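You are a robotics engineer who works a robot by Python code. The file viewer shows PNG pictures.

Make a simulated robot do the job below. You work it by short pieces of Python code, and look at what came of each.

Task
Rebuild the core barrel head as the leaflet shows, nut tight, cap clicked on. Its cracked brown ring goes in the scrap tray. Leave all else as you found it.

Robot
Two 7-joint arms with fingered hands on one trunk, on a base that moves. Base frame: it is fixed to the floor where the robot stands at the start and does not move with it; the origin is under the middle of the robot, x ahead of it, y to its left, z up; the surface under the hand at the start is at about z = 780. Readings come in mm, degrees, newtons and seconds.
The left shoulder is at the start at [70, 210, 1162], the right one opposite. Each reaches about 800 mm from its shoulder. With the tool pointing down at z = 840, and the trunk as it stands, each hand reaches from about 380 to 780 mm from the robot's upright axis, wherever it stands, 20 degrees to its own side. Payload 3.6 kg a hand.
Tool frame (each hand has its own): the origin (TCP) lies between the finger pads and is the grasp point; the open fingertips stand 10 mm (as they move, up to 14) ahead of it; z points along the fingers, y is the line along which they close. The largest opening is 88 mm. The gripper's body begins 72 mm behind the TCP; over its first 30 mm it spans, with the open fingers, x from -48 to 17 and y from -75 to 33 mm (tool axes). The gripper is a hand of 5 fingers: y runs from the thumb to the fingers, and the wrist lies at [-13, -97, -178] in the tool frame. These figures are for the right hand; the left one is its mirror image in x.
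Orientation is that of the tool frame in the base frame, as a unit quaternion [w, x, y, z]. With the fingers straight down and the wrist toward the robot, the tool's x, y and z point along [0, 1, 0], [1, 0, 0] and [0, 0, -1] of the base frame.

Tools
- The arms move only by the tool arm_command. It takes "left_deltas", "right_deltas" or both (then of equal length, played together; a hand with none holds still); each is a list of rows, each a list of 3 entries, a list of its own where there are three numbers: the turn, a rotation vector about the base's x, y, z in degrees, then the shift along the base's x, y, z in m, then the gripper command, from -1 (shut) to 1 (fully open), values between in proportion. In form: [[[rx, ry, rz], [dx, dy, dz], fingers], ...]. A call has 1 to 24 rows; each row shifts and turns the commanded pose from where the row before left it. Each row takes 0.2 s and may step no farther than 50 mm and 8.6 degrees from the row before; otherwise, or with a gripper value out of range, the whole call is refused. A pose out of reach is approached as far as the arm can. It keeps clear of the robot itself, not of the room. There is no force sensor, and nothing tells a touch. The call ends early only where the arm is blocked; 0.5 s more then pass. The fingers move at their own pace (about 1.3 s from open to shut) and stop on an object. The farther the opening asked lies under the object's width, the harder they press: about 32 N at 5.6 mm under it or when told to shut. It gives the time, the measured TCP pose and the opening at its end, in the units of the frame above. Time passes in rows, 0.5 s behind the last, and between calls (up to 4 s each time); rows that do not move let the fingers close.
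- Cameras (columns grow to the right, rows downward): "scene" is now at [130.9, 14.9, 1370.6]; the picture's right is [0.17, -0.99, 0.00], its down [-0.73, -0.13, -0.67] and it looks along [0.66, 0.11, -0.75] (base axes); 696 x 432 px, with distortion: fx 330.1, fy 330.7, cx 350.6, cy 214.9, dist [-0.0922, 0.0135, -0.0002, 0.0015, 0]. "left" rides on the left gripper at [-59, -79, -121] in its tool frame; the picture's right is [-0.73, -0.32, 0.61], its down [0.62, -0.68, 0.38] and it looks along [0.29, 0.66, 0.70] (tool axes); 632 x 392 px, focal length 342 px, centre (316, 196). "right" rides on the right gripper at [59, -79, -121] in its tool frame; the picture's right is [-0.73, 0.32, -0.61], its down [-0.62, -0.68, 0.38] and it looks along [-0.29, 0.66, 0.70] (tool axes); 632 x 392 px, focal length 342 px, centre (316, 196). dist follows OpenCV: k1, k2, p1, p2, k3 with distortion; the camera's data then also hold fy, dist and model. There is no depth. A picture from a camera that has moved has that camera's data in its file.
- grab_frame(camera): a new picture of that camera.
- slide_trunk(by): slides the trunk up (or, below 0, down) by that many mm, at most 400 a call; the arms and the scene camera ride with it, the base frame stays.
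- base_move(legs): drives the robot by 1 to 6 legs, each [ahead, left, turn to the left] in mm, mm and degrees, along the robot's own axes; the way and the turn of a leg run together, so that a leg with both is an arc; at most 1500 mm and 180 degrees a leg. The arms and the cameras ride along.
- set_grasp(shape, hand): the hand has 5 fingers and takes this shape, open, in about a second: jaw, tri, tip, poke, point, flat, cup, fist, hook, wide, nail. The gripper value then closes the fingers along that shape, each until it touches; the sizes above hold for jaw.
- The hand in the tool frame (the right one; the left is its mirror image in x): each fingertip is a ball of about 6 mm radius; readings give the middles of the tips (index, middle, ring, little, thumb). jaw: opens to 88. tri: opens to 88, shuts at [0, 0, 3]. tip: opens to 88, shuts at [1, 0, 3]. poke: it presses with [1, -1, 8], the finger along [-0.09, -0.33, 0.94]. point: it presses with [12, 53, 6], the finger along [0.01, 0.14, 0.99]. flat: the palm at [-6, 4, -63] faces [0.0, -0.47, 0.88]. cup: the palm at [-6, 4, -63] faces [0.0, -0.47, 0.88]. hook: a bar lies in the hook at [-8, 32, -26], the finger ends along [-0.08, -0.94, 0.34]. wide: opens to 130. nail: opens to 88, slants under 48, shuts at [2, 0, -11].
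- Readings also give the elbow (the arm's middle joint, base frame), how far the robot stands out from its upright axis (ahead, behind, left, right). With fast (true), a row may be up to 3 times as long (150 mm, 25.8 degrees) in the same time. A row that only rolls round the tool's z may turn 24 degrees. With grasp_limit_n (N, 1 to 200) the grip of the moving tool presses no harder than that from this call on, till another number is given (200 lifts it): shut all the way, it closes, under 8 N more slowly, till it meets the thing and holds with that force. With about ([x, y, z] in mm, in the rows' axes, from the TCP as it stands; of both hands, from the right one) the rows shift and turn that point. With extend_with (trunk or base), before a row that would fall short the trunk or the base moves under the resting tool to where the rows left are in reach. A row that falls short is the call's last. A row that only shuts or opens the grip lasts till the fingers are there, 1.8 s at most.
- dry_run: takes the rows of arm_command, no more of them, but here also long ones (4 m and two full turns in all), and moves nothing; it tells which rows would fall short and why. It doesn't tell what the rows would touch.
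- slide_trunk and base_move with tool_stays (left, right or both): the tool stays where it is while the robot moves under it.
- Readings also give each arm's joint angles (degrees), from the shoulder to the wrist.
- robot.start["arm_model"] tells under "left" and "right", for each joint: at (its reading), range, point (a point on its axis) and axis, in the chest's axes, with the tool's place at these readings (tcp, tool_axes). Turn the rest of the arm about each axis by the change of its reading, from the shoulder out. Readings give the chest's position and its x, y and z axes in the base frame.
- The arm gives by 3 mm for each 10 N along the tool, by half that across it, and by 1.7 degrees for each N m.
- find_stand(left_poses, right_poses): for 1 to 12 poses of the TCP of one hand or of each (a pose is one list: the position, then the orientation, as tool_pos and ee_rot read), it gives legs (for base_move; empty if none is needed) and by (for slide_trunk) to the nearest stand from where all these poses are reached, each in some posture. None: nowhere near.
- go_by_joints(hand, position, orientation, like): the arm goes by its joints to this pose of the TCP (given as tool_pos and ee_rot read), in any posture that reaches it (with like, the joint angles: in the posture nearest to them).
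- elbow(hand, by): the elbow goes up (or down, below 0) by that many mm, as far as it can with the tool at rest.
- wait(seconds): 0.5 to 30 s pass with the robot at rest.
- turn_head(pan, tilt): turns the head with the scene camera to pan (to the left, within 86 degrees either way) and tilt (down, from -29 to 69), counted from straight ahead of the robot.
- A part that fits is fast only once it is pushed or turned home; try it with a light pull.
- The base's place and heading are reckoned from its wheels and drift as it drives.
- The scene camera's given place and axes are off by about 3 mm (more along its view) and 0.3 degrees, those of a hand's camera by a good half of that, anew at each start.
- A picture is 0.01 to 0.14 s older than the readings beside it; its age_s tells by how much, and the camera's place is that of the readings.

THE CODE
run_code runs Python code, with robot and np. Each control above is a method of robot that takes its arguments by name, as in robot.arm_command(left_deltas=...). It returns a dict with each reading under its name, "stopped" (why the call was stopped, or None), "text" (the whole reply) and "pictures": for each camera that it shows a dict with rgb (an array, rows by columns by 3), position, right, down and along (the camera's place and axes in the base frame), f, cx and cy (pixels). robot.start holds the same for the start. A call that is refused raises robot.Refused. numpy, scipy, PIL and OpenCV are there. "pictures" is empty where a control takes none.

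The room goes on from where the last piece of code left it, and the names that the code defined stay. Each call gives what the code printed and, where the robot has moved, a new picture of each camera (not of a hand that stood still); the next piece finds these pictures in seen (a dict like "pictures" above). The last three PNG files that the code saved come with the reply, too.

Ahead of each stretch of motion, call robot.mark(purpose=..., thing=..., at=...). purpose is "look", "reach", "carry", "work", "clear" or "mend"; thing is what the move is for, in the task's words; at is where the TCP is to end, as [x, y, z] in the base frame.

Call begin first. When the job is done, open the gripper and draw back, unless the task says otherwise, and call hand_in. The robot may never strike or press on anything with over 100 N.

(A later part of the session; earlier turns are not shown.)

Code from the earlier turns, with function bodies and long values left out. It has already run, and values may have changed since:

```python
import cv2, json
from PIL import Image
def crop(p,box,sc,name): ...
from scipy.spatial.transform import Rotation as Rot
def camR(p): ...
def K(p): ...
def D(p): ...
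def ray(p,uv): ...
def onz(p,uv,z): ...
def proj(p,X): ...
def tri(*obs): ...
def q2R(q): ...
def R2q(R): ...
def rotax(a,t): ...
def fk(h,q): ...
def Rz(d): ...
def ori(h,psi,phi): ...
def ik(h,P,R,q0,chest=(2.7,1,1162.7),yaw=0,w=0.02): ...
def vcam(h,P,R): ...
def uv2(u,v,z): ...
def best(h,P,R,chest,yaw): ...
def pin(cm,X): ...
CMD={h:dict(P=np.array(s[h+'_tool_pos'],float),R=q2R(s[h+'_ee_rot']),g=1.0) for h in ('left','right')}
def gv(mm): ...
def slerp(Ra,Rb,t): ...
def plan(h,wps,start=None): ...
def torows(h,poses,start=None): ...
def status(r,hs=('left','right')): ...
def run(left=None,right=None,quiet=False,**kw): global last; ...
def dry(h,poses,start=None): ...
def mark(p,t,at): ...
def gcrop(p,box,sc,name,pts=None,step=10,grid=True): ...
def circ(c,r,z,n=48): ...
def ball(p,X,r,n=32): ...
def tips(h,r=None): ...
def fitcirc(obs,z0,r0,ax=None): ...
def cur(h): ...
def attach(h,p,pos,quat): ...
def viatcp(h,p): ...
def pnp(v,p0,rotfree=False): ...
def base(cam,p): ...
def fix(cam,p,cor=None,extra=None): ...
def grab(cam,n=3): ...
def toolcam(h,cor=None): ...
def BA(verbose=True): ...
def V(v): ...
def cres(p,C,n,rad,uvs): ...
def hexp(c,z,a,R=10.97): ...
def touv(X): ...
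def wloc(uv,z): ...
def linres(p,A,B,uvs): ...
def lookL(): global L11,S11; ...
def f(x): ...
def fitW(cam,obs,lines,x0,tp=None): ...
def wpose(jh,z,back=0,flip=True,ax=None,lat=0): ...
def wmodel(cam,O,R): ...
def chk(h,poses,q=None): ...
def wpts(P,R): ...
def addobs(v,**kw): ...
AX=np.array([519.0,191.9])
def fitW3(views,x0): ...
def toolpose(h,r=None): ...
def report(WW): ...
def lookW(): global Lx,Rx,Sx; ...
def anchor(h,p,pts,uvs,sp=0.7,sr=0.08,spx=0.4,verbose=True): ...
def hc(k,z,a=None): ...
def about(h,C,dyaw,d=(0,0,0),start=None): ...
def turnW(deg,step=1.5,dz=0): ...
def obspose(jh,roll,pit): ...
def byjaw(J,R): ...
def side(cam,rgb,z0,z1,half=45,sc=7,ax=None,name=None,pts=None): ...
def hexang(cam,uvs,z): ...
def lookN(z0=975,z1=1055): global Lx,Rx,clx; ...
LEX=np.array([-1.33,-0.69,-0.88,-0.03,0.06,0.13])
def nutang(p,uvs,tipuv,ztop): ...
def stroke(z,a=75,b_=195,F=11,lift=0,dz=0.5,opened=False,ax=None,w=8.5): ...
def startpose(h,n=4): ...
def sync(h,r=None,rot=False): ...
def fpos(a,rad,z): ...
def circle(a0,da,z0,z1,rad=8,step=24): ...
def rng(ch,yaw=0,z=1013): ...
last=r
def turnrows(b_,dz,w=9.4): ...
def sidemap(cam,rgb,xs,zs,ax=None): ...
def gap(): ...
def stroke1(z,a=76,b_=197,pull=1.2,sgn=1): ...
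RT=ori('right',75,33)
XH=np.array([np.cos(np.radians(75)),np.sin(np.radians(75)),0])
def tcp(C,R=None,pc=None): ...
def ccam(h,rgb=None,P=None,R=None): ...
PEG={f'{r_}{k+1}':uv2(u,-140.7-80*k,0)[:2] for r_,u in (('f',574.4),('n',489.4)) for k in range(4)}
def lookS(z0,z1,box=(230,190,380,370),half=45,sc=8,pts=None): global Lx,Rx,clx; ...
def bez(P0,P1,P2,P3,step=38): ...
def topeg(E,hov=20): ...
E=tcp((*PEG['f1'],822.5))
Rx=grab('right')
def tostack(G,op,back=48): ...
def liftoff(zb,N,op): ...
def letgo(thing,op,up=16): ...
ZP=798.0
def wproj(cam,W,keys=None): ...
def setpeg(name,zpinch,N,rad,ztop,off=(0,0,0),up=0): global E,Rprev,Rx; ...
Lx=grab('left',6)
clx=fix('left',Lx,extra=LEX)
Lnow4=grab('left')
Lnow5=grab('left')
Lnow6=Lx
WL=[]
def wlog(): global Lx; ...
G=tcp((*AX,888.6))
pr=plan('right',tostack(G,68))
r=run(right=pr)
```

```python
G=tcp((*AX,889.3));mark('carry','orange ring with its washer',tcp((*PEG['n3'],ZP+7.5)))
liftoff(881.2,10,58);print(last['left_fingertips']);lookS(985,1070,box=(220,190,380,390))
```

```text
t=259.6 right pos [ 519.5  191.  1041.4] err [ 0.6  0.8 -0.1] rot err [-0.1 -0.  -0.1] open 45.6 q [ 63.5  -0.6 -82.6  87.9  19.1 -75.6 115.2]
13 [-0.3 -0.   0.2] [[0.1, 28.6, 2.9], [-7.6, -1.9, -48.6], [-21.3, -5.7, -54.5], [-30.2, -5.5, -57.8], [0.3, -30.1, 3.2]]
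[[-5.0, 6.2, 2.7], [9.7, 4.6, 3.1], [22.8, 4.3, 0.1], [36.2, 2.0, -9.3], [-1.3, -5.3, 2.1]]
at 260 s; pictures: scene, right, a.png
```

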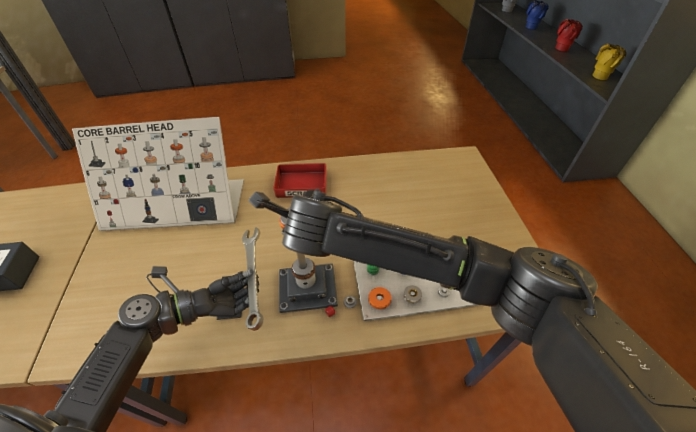

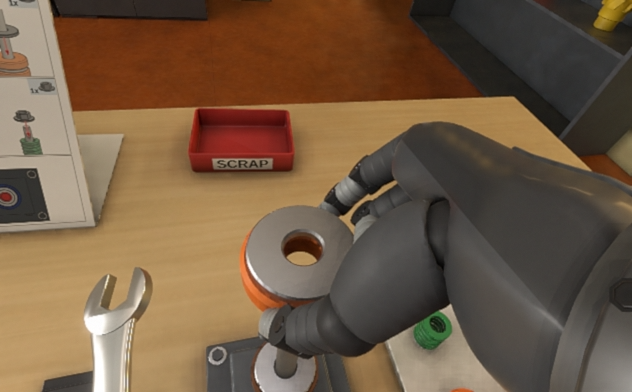

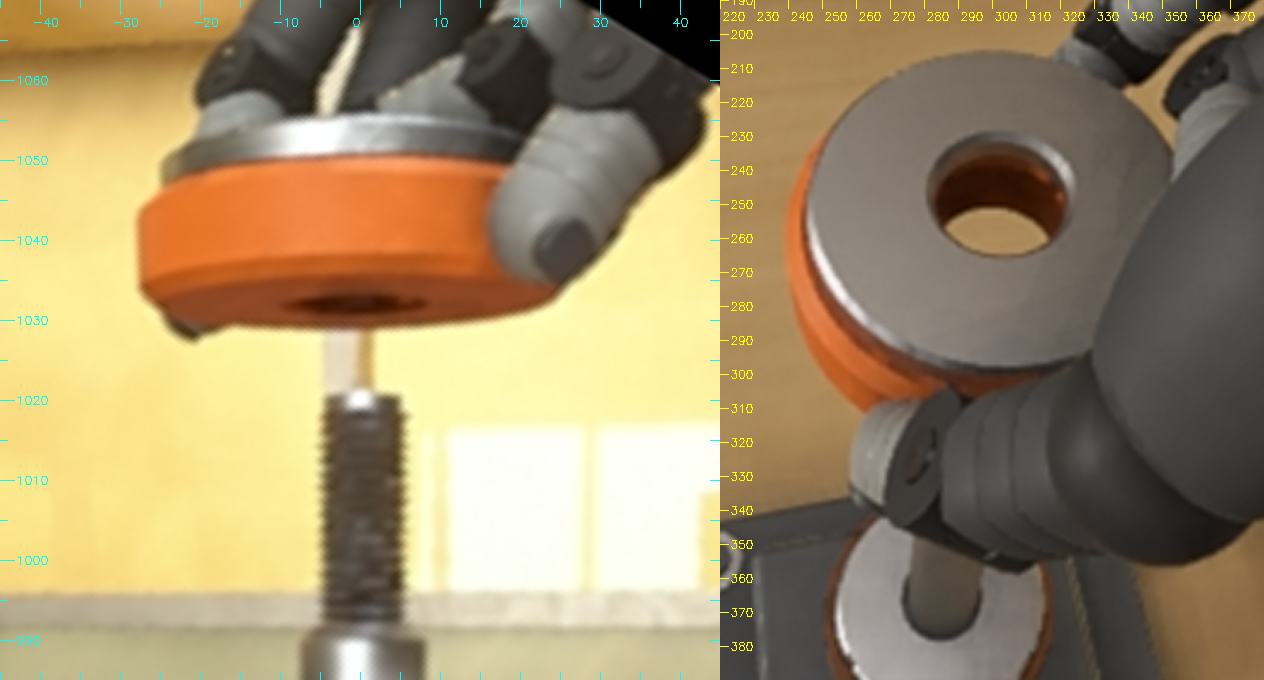

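```python
setpeg('n3',ZP+5.7,10,23.7,ZP+18.4)
```

```text
t=263.4 right pos [ 556.4 -144.7  806.2] err [ 0.1 -0.5  0.1] rot err [ 0.2  0.  -0.1] open 44.6 q [ 40.   38.5 -80.3  76.6   4.8 -22.6 111.2]
17 [ 0.2 -0.3  0.2] [[0.1, 28.6, 2.9], [-7.6, -1.9, -48.6], [-20.8, -4.4, -54.7], [-30.8, -4.9, -58.5], [0.0, -29.5, 2.2]] L [[-5.0, 6.2, 2.7], [9.7, 4.6, 3.1], [23.1, 3.1, -0.4], [36.2, 2.0, -9.3], [-0.3, -3.8, 1.5]]
at 263 s; pictures: scene, right, a.png
```

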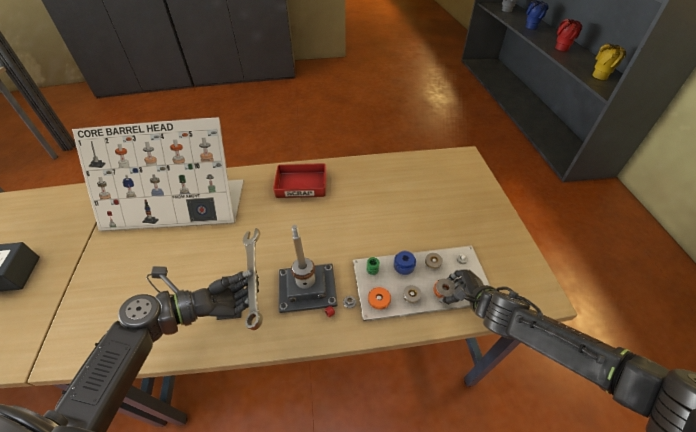

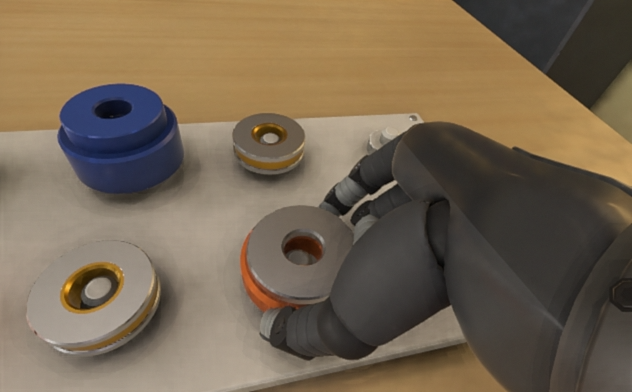

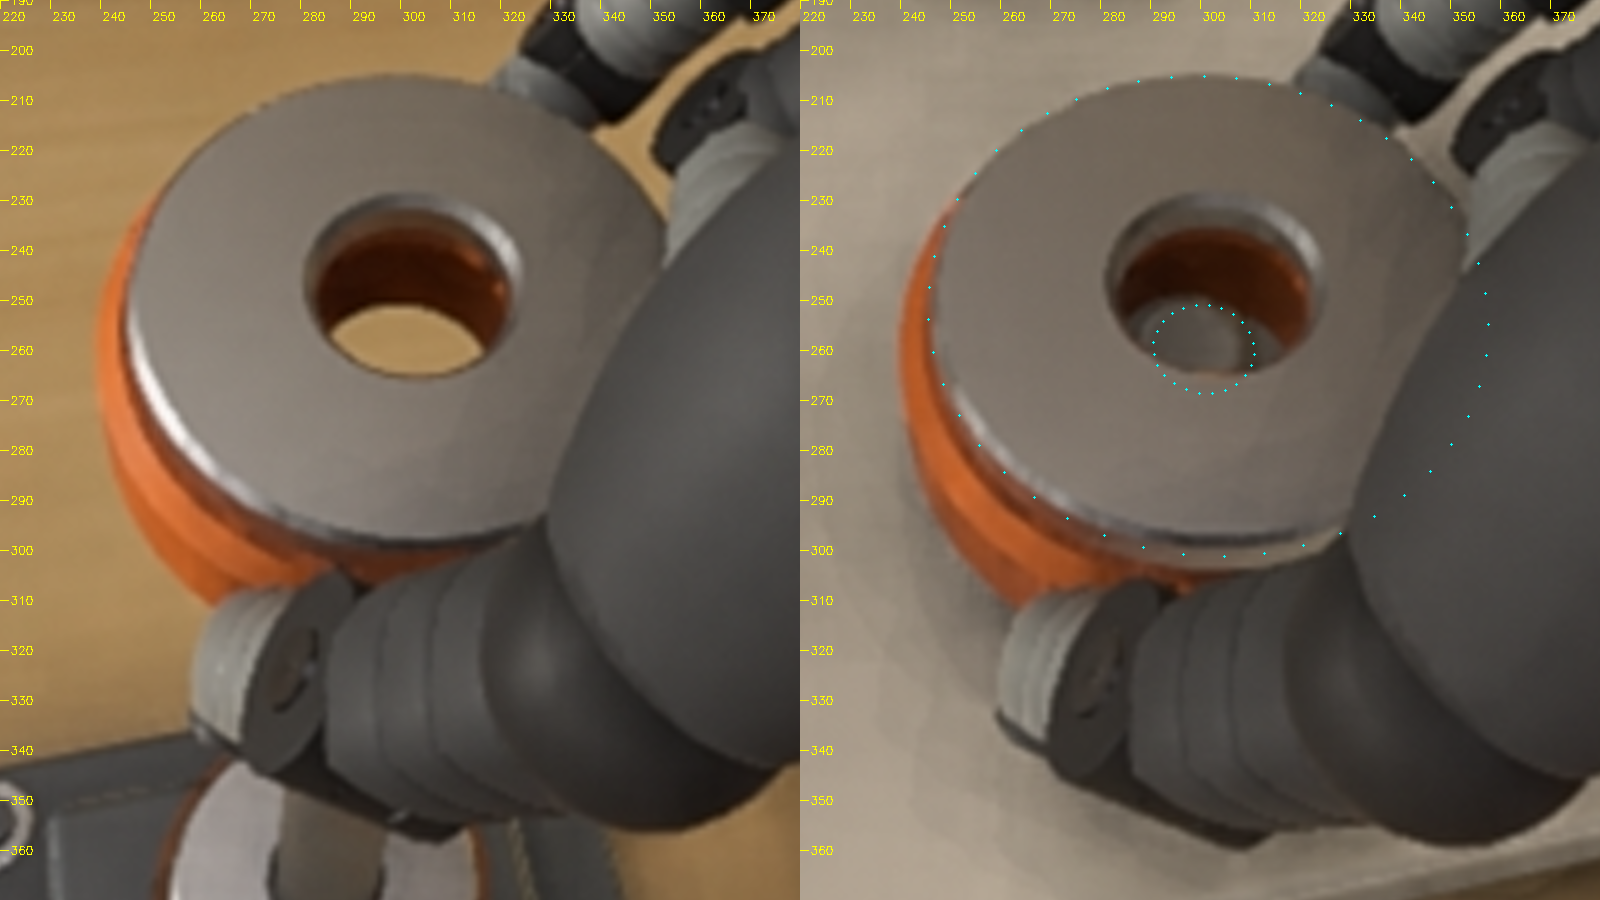

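```python
RP3=ccam('right',Rx['rgb']);EP={'n3':E.copy()}
letgo('orange ring with its washer',66)
G=tcp((*AX,883.0));mark('reach','lower washer',G)
pr=plan('right',tostack(G,62));print(len(pr));r=run(right=pr);print(sync('right'),r['right_fingertips'],'L',r['left_fingertips'])
T=CMD['right']['P']+np.array(last['right_fingertips'])@CMD['right']['R'].T;print(T[[0,4]])
lookS(845,925,box=(220,190,380,390),sc=10);wlog()
side(clx,Lx['rgb'],850,915,45,14,name='c.png',pts=[circ(AX,23.2,883-3,72)]);
```

```text
13
t=268.3 right pos [519.4 191.7 885.3] err [ 0.5  1.5 -0.1] rot err [ 0.1 -0.  -0.1] open 63.3 q [ 47.7  -4.8 -86.5  66.6   2.5 -56.2 118.6]
[-0.3  0.7 -0.2] [[0.3, 35.8, 4.1], [-8.2, -2.7, -38.8], [-20.4, -5.5, -46.8], [-30.8, -7.3, -52.1], [0.7, -38.0, 3.4]] L [[-5.0, 6.2, 2.7], [9.7, 4.6, 3.1], [23.1, 3.1, -0.4], [36.2, 2.0, -9.3], [-0.1, -5.3, 1.8]]
[[553.8 184.  881.9]
 [482.5 203.1 882.7]]
at 268 s; pictures: scene, right, a.png, b.png, c.png
```

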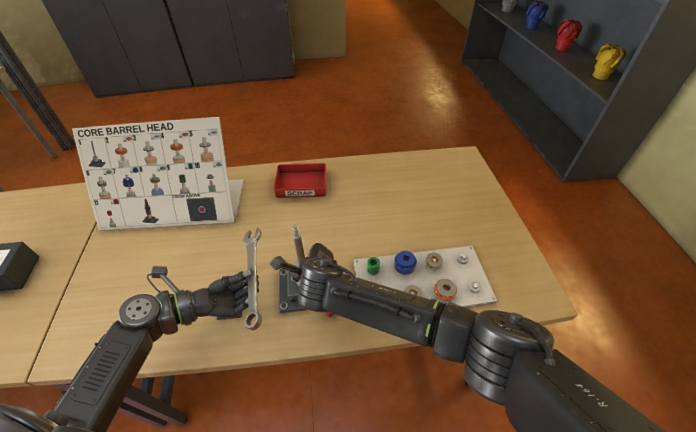

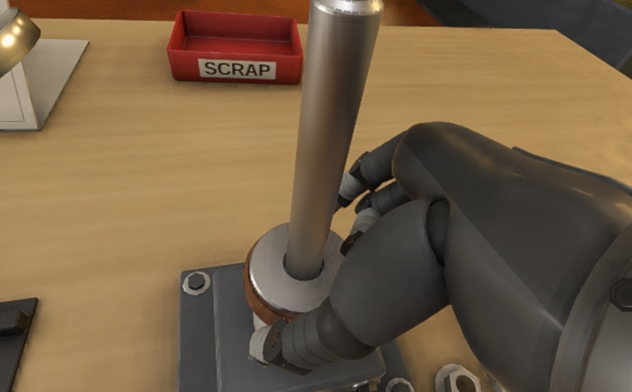

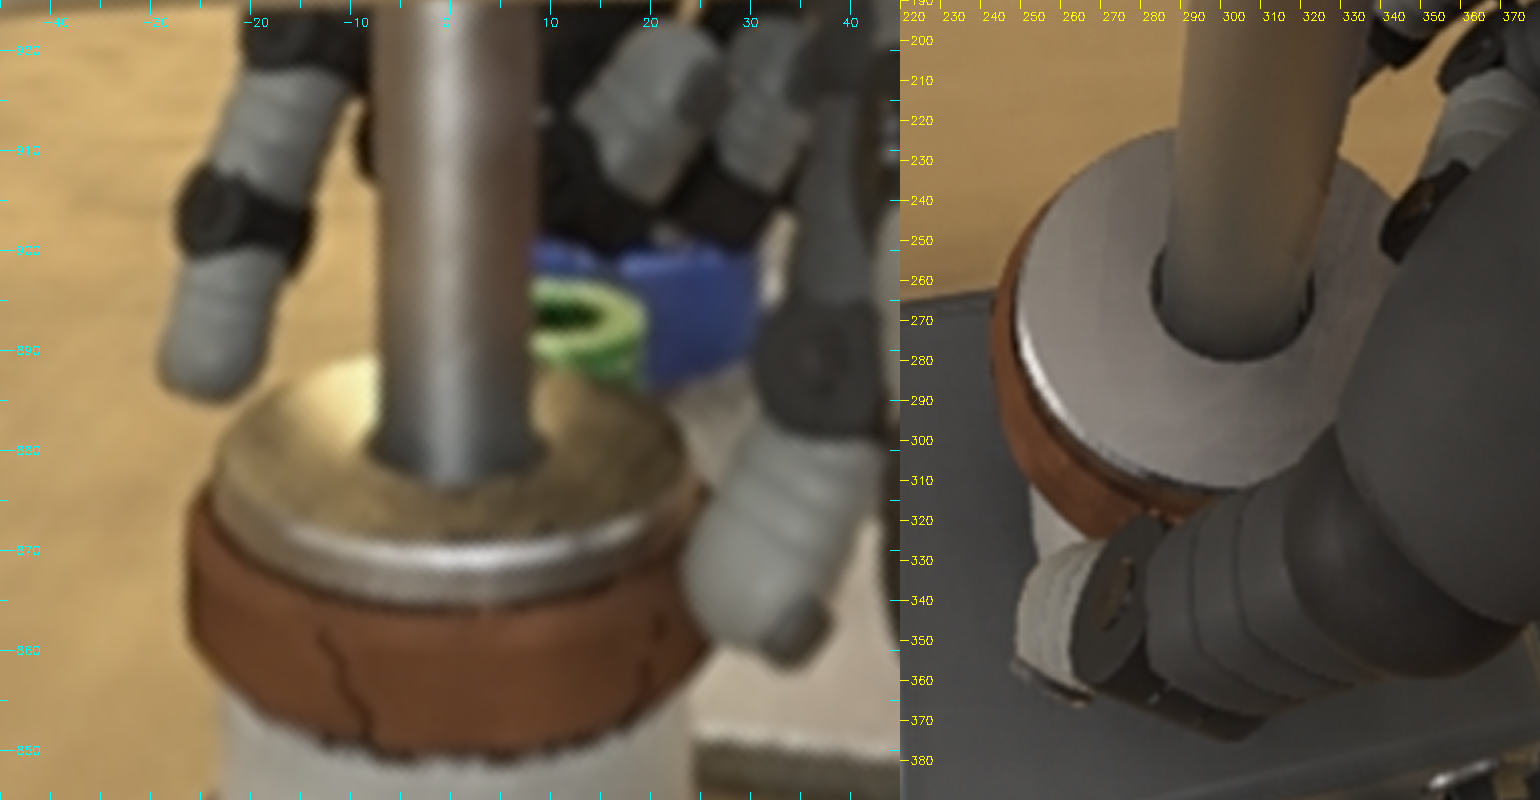

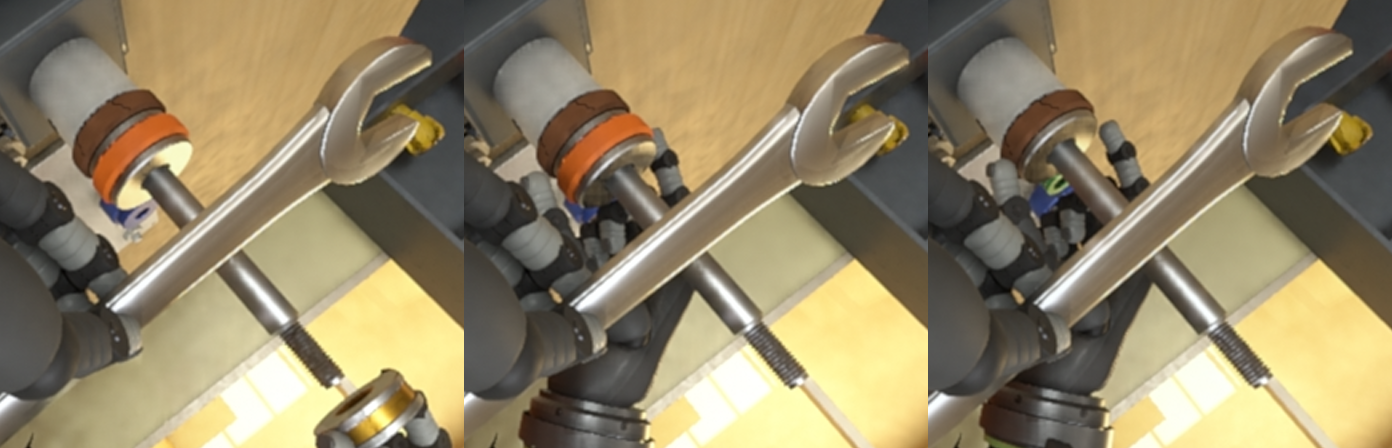

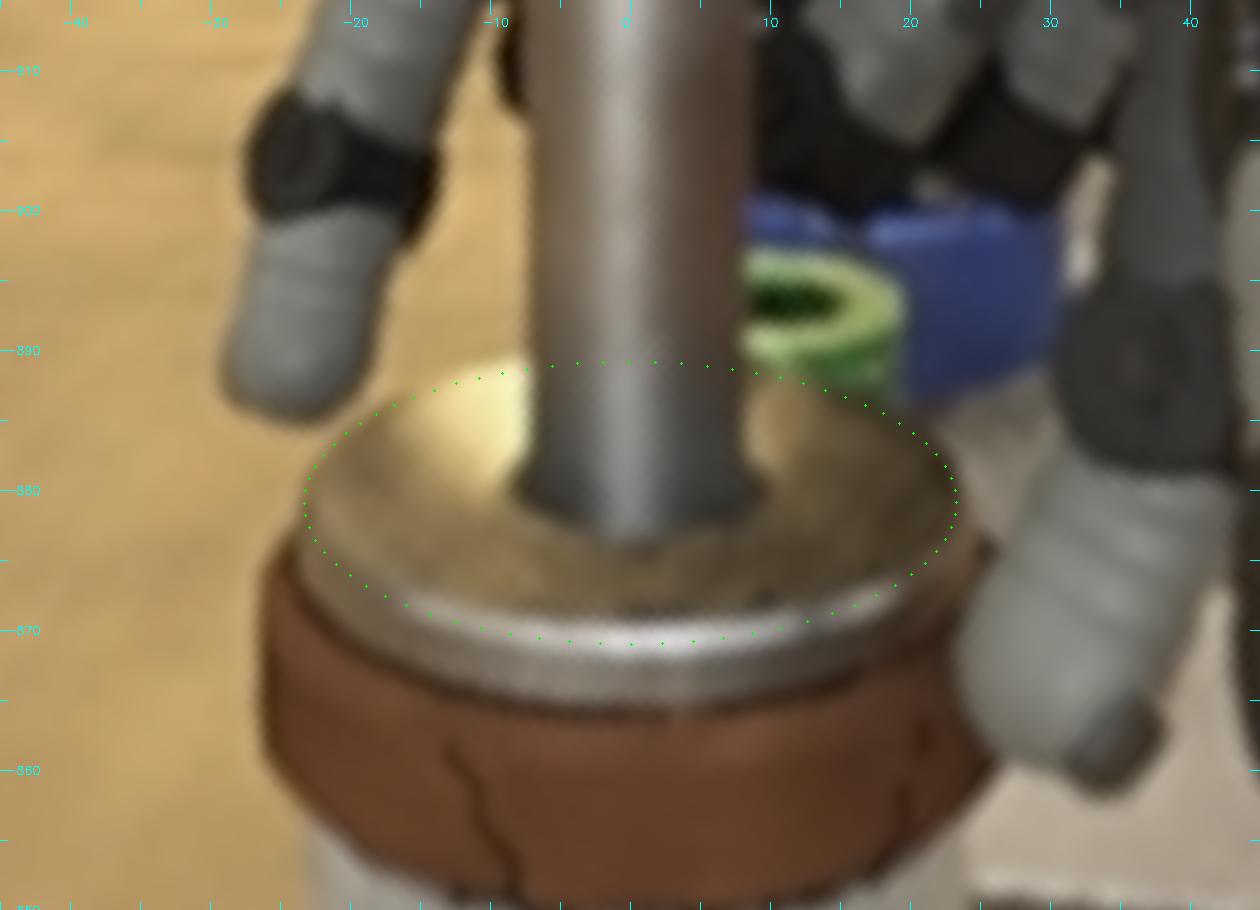

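```python
G=tcp((*AX,882.4));mark('carry','lower washer',tcp((*PEG['n1'],816)))
pr=plan('right',[dict(P=G,g=gv(54)),dict(g=-1),dict(P=G+[0,0,6],v=3),dict(P=G+[0,0,128],v=16)])
r=run(right=pr,grasp_limit_n=7);print(len(pr),sync('right'),r['right_fingertips'])
lookS(985,1045,box=(220,190,380,390),sc=12,half=40)
```

```text
t=272.3 right pos [ 519.3  190.6 1010.7] err [ 0.4  0.4 -2.1] rot err [-0.1  0.  -0.2] open 9.7 q [ 59.8  -0.9 -83.3  85.4  15.4 -72.8 115.3]
12 [ 0.1 -0.3 -0.5] [[1.0, 9.1, 2.4], [-7.0, -2.9, -43.0], [-20.4, -6.2, -49.1], [-29.4, -7.3, -54.0], [0.3, -10.0, 2.1]]
at 272 s; pictures: scene, right, a.png
```

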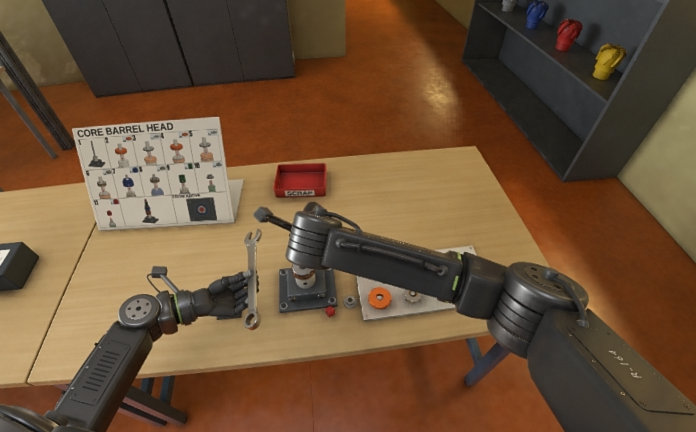

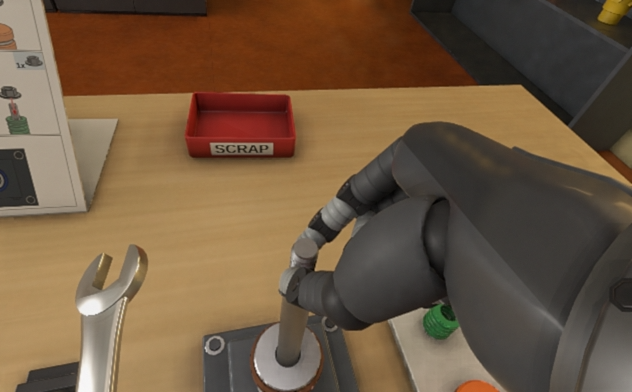

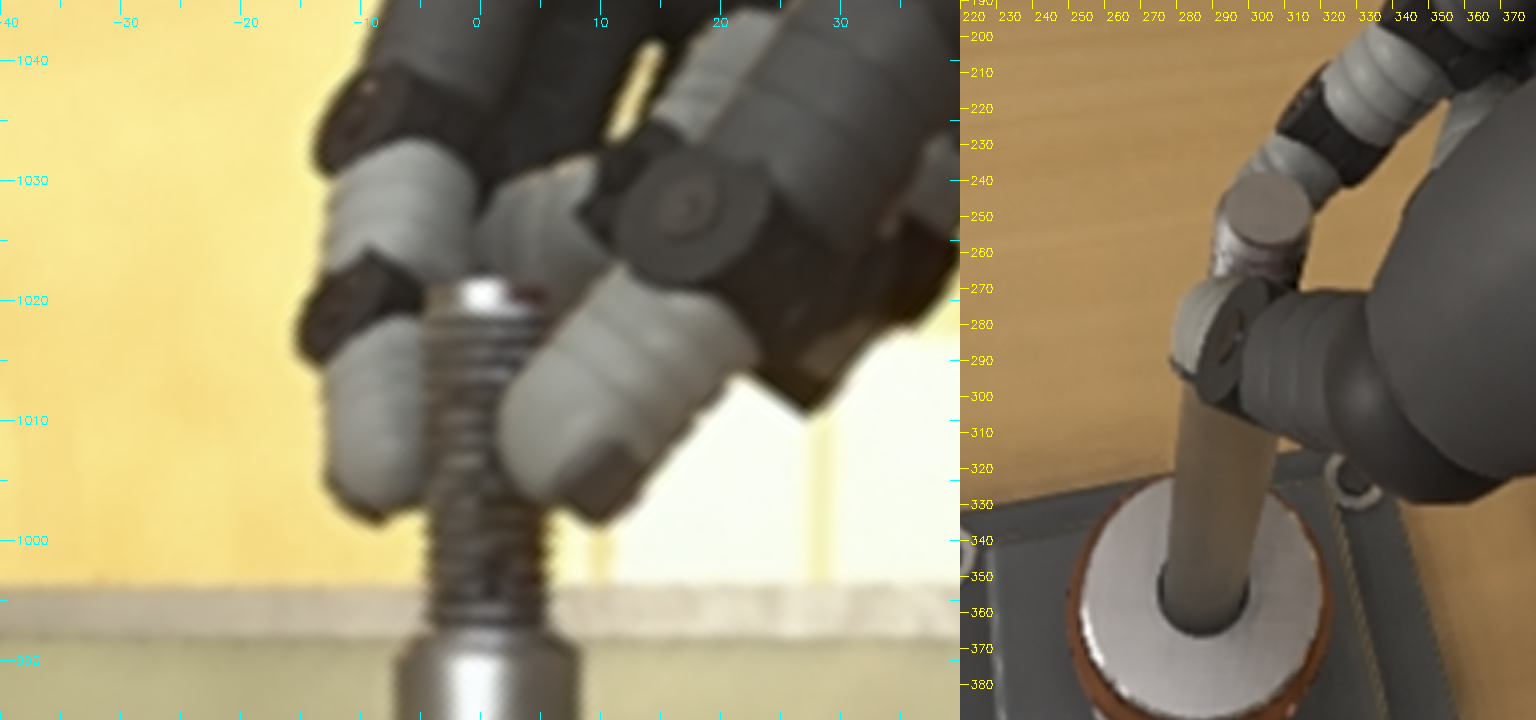

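```python
G=tcp((*AX,883.4));mark('mend','lower washer',G)
run(right=plan('right',[dict(d=(0,0,-2),g=gv(58),n=2),dict(P=G+[0,0,14],v=24),dict(P=G,v=7)]),quiet=True);print(sync('right'))
r=run(right=plan('right',[dict(P=G),dict(g=-1)]),grasp_limit_n=12);print(sync('right'),r['right_fingertips'])
lookS(850,915,box=(220,190,380,390),sc=13)
```

```text
[0.1 0.5 0.4]
t=277.6 right pos [520.7 189.9 887.5] err [ 1.8 -0.3  1.7] rot err [ 0.1 -0.  -0.1] open 38.4 q [ 49.8  -4.6 -89.4  66.6   4.3 -55.9 121. ]
[ 0.1 -0.9  0.4] [[0.1, 25.2, 3.5], [-6.7, -3.5, -45.6], [-19.5, -5.2, -50.5], [-30.1, -6.8, -55.9], [1.0, -25.8, 1.9]]
at 278 s; pictures: scene, right, a.png
```

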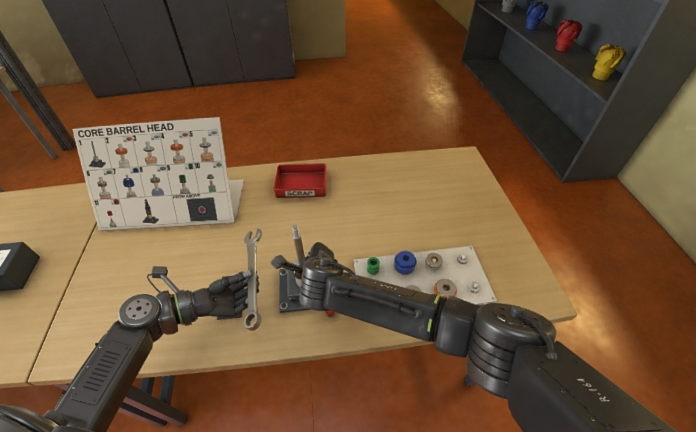

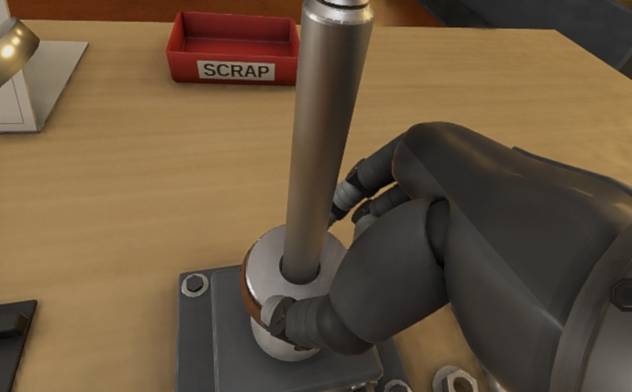

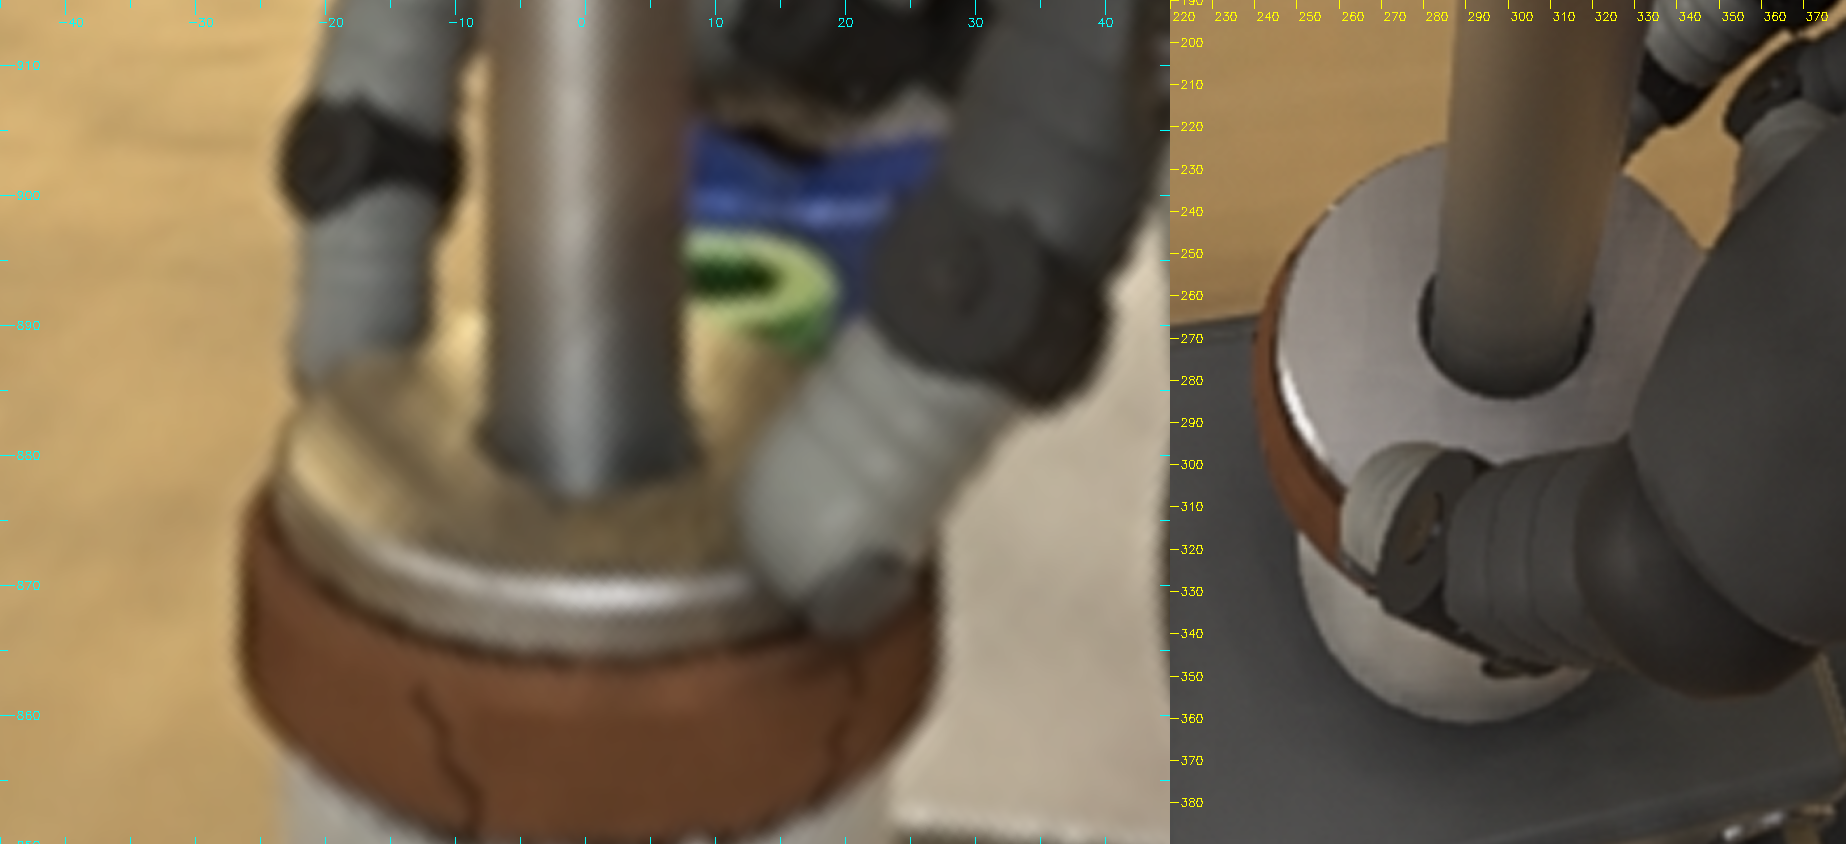

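```python
Lx=grab('left',8);Rx=grab('right',8);clx=fix('left',Lx,extra=LEX);c=ccam('right',Rx['rgb'])
T=CMD['right']['P']+np.array(last['right_fingertips'])@CMD['right']['R'].T;print(T[[0,4]])
u=proj(clx,T[[0,4]]);print(u,proj(c,T[[0,4]]))
def bright(p,g=0.6):
    q=dict(p);q['rgb']=(255*(p['rgb']/255.)**g).astype(np.uint8);return q
a=gcrop(bright(Lx),(300,125,400,205),10,None);b=gcrop(bright(Rx),(240,280,320,360),10,None)
Image.fromarray(np.hstack([a,b])).save('a.png')
```

```text
[[543.8 184.7 883.3]
 [494.6 197.8 885.1]]
[[366.6 148.2]
 [323.  167.1]] [[318.  222.1]
 [278.3 312.6]]
at 278 s; pictures: a.png
```

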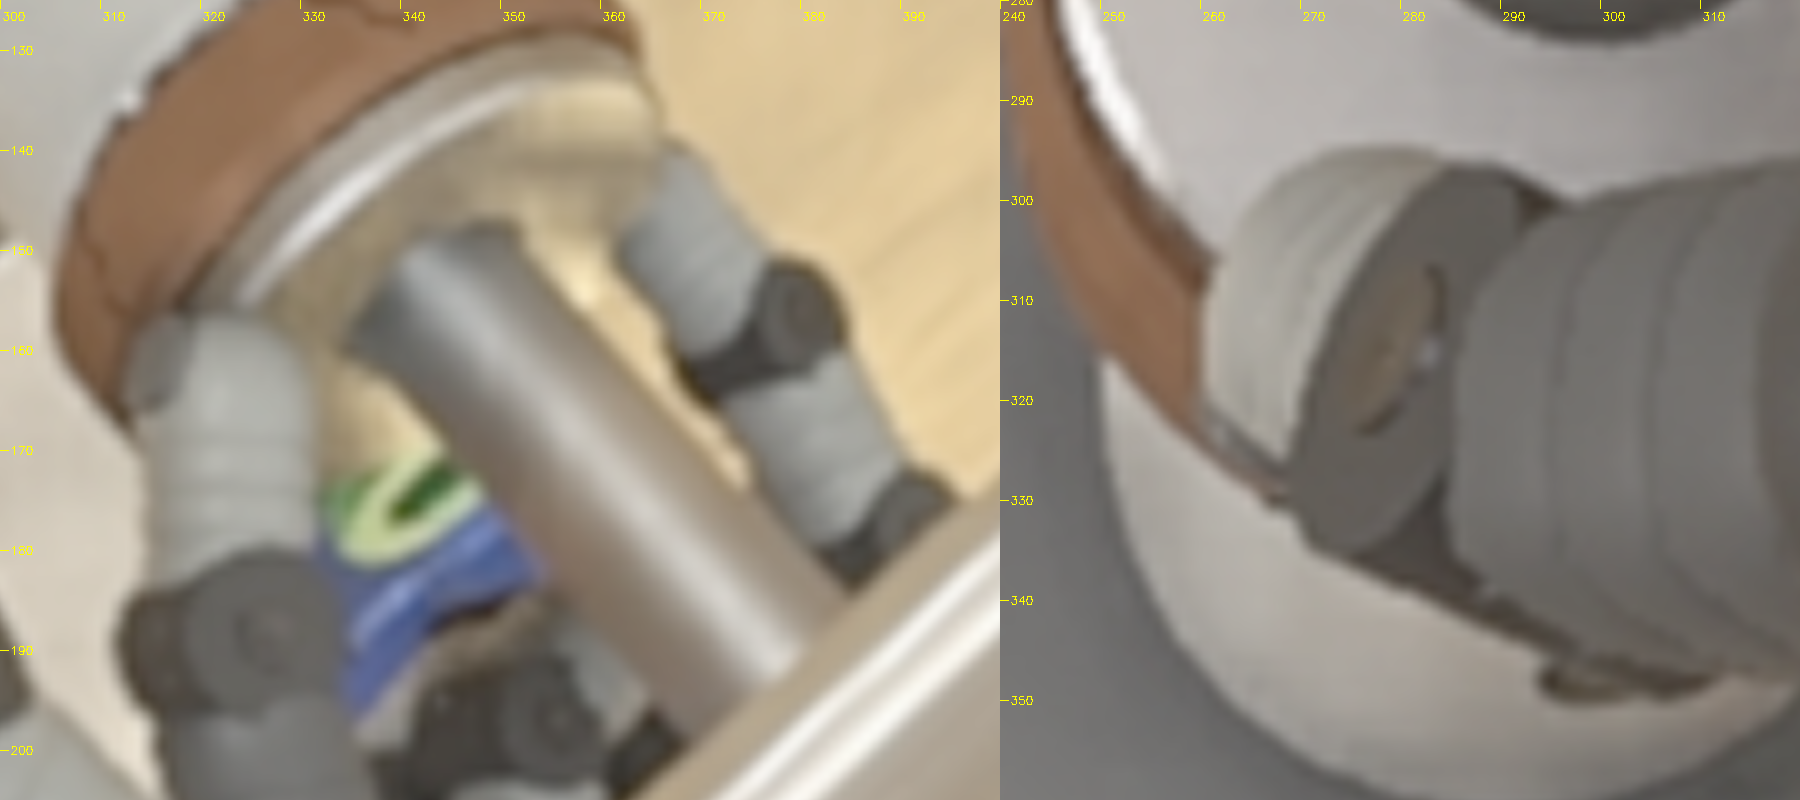

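```python
RT2=rotax(XH,-1.3)@RT if 'rotax' in globals() else None
print(RT2[:,1])
G=tcp((*AX,878.6),RT2);mark('mend','lower washer',G)
r=run(right=plan('right',[dict(g=gv(48)),dict(P=G+[0,0,2.5],R=RT2),dict(P=G),dict(n=1)]),grasp_limit_n=16);print(sync('right'),r['right_fingertips'])
lookS(850,915,box=(220,190,380,390),sc=13)
```

```text
[ 0.3 -0.1  1. ]
t=280.5 right pos [515.6 192.  883.1] err [-0.8  1.1  3.6] rot err [ 8.4 32.5  0.2] open 49.2 q [ 37.  -12.5 -95.   50.  -52.5 -64.3 138.2]
[ 4.  -0.5 12.8] [[0.0, 30.3, 2.4], [-6.8, -3.0, -39.1], [-20.7, -5.7, -47.1], [-29.8, -7.5, -51.1], [1.5, -31.7, 2.2]]
at 280 s; pictures: scene, right, a.png
```

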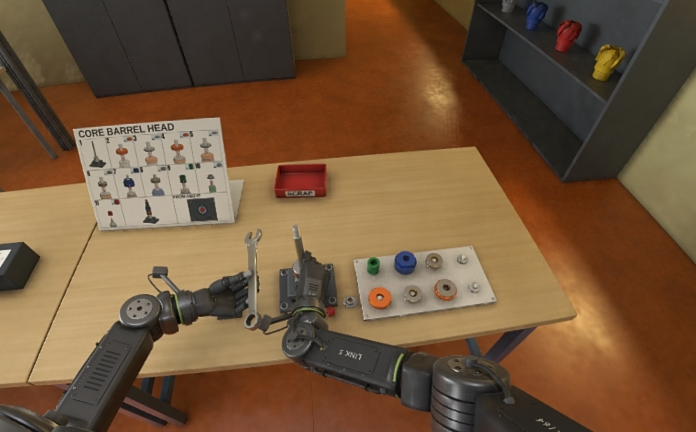

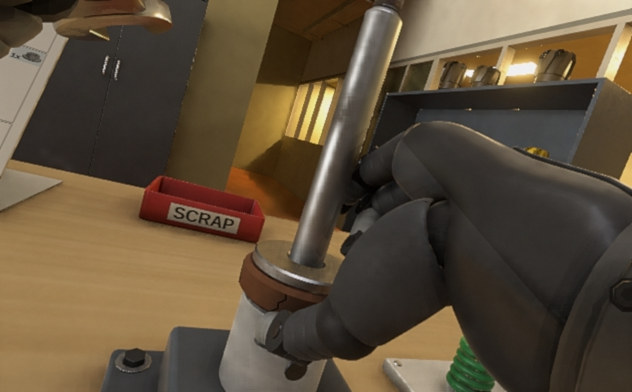

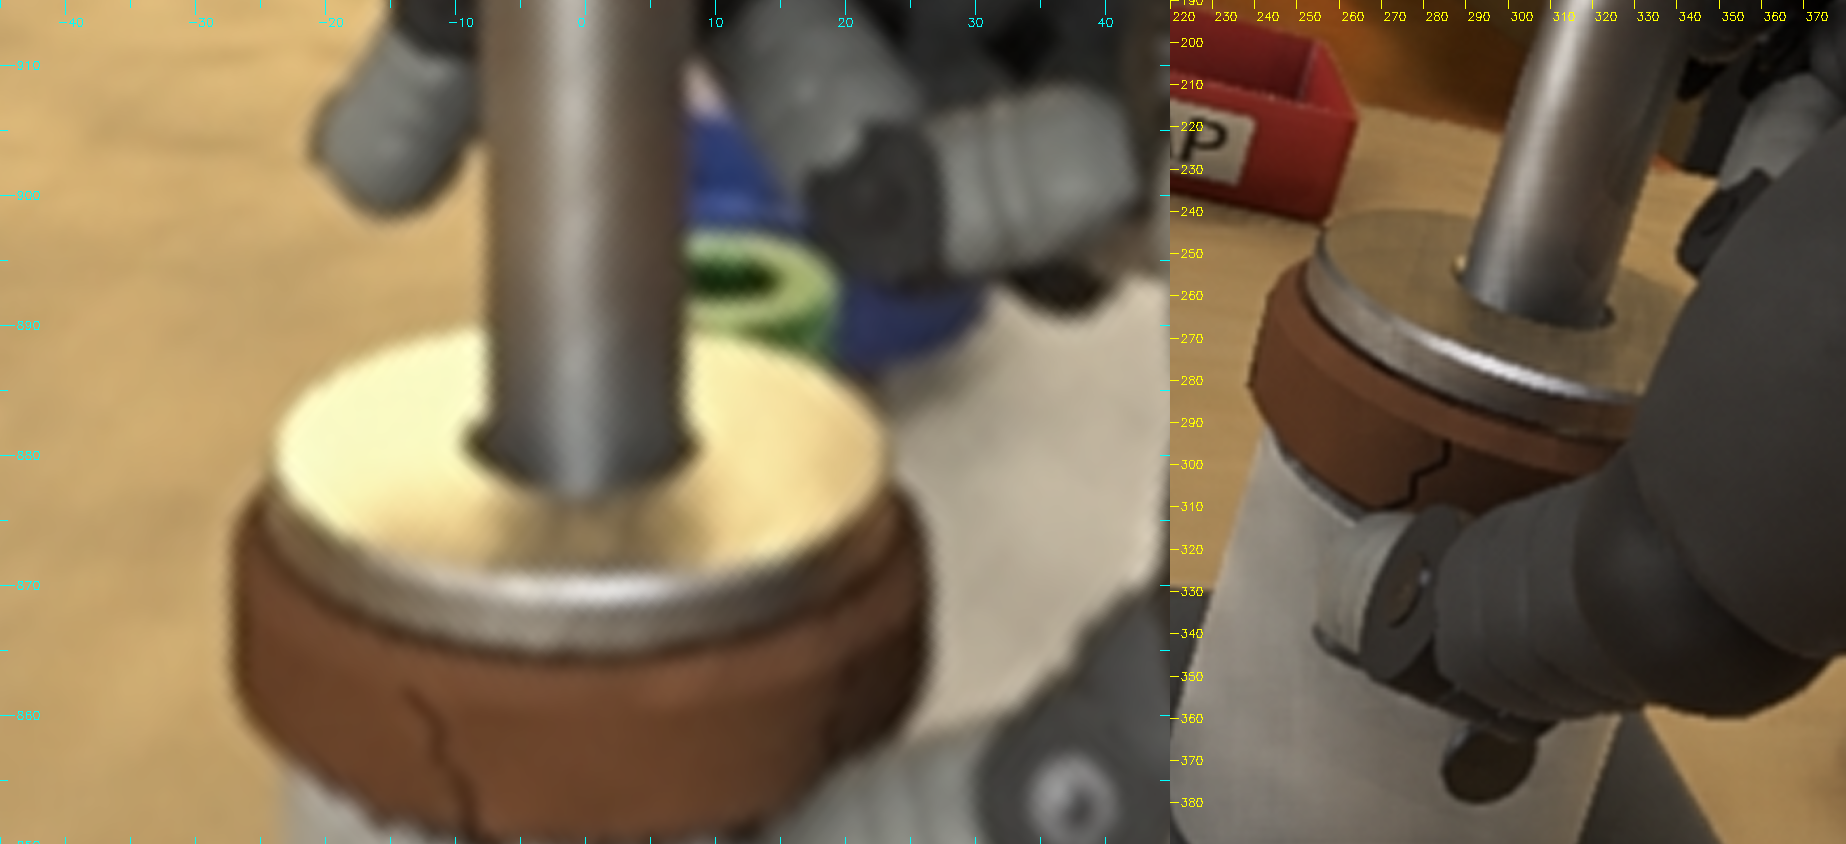

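```python
print(last['text'])
Sx=grab('scene');gcrop(Sx,(200,215,380,370),6,'a.png');Lx=grab('left');wlog()
Image.fromarray(cv2.resize(Lx['rgb'],None,fx=2,fy=2)).save('c.png')
P_,R_=toolpose('right');print('roll',np.degrees(Rot.from_matrix(R_@RT.T).as_rotvec())@XH)
print('right cam',P_+R_@toolcam('right')['position'],'before',tcp((*AX,883.4))+RT@toolcam('right')['position'])
print(wpts(CMD['left']['P'],CMD['left']['R']),tips('left'),tips('right'))
```

```text
time_s: 280.5
left_tool_pos: [434.2, 265.4, 960.7]
left_ee_rot: [-0.287, 0.152, -0.531, 0.782]
left_opening: 0.4
left_shape: jaw
left_fingertips: [[-4.1, 6.1, 2.9], [10.3, 4.0, 3.3], [23.1, 3.1, -0.4], [36.2, 2.0, -9.3], [-0.7, -4.3, 2.4]]
left_joint angles: [-18.3, 32.7, 8.1, 95.8, 113.1, -54.0, 85.1]
left_elbow: [19.0, 381.0, 1051.0]
right_tool_pos: [515.6, 192.0, 883.1]
right_ee_rot: [0.104, 0.651, 0.628, 0.414]
right_opening: 49.2
right_shape: tip
right_fingertips: [[0.0, 30.3, 2.4], [-6.8, -3.0, -39.1], [-20.7, -5.7, -47.1], [-29.8, -7.5, -51.1], [1.5, -31.7, 2.2]]
right_joint angles: [37.0, -12.5, -95.0, 50.0, -52.5, -64.3, 138.2]
right_elbow: [244.0, -113.5, 1066.5]
right hand out of reach, approached as far as the arm can: row 7 (row 7: the arm would meet the robot's body; short by 0.0 mm and 4.0 degrees)
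right joints allow a turn about the tool's z of: [0.0, -140.0]
trunk travel left (down, up): [-837.0, 103.0]
robot x, y, heading: [0.3, 0.3, -0.1]
stands out: [547.0, 267.0, 472.0, 272.0]
chest position: [0.8, 3.2, 1301.6]
chest axes: [[1.0, 0.0, -0.001], [0.0, 1.0, -0.0019], [0.001, 0.0019, 1.0]]
head pan, tilt: [9.7, 48.0]
roll -40.930386012429466
right cam [369.6 214.1 931.9] before [ 438.4  195.2 1018.8]
[[539.  318.1 957.9]
 [543.5 294.4 971.4]
 [515.6 318.6 951.9]
 [436.8 262.8 961.9]
 [328.1 212.1 961.9]] [[440.8 264.1 956.5]
 [429.  255.6 957.6]
 [416.7 250.7 956.1]
 [401.2 249.7 952.8]
 [434.8 265.2 965.6]] [[539.4 187.2 901.4]
 [488.1 171.4 903.2]
 [482.6 156.3 900.9]
 [479.8 146.9 898.5]
 [493.7 200.2 861.5]]
at 280 s; pictures: a.png, b.png, c.png
```

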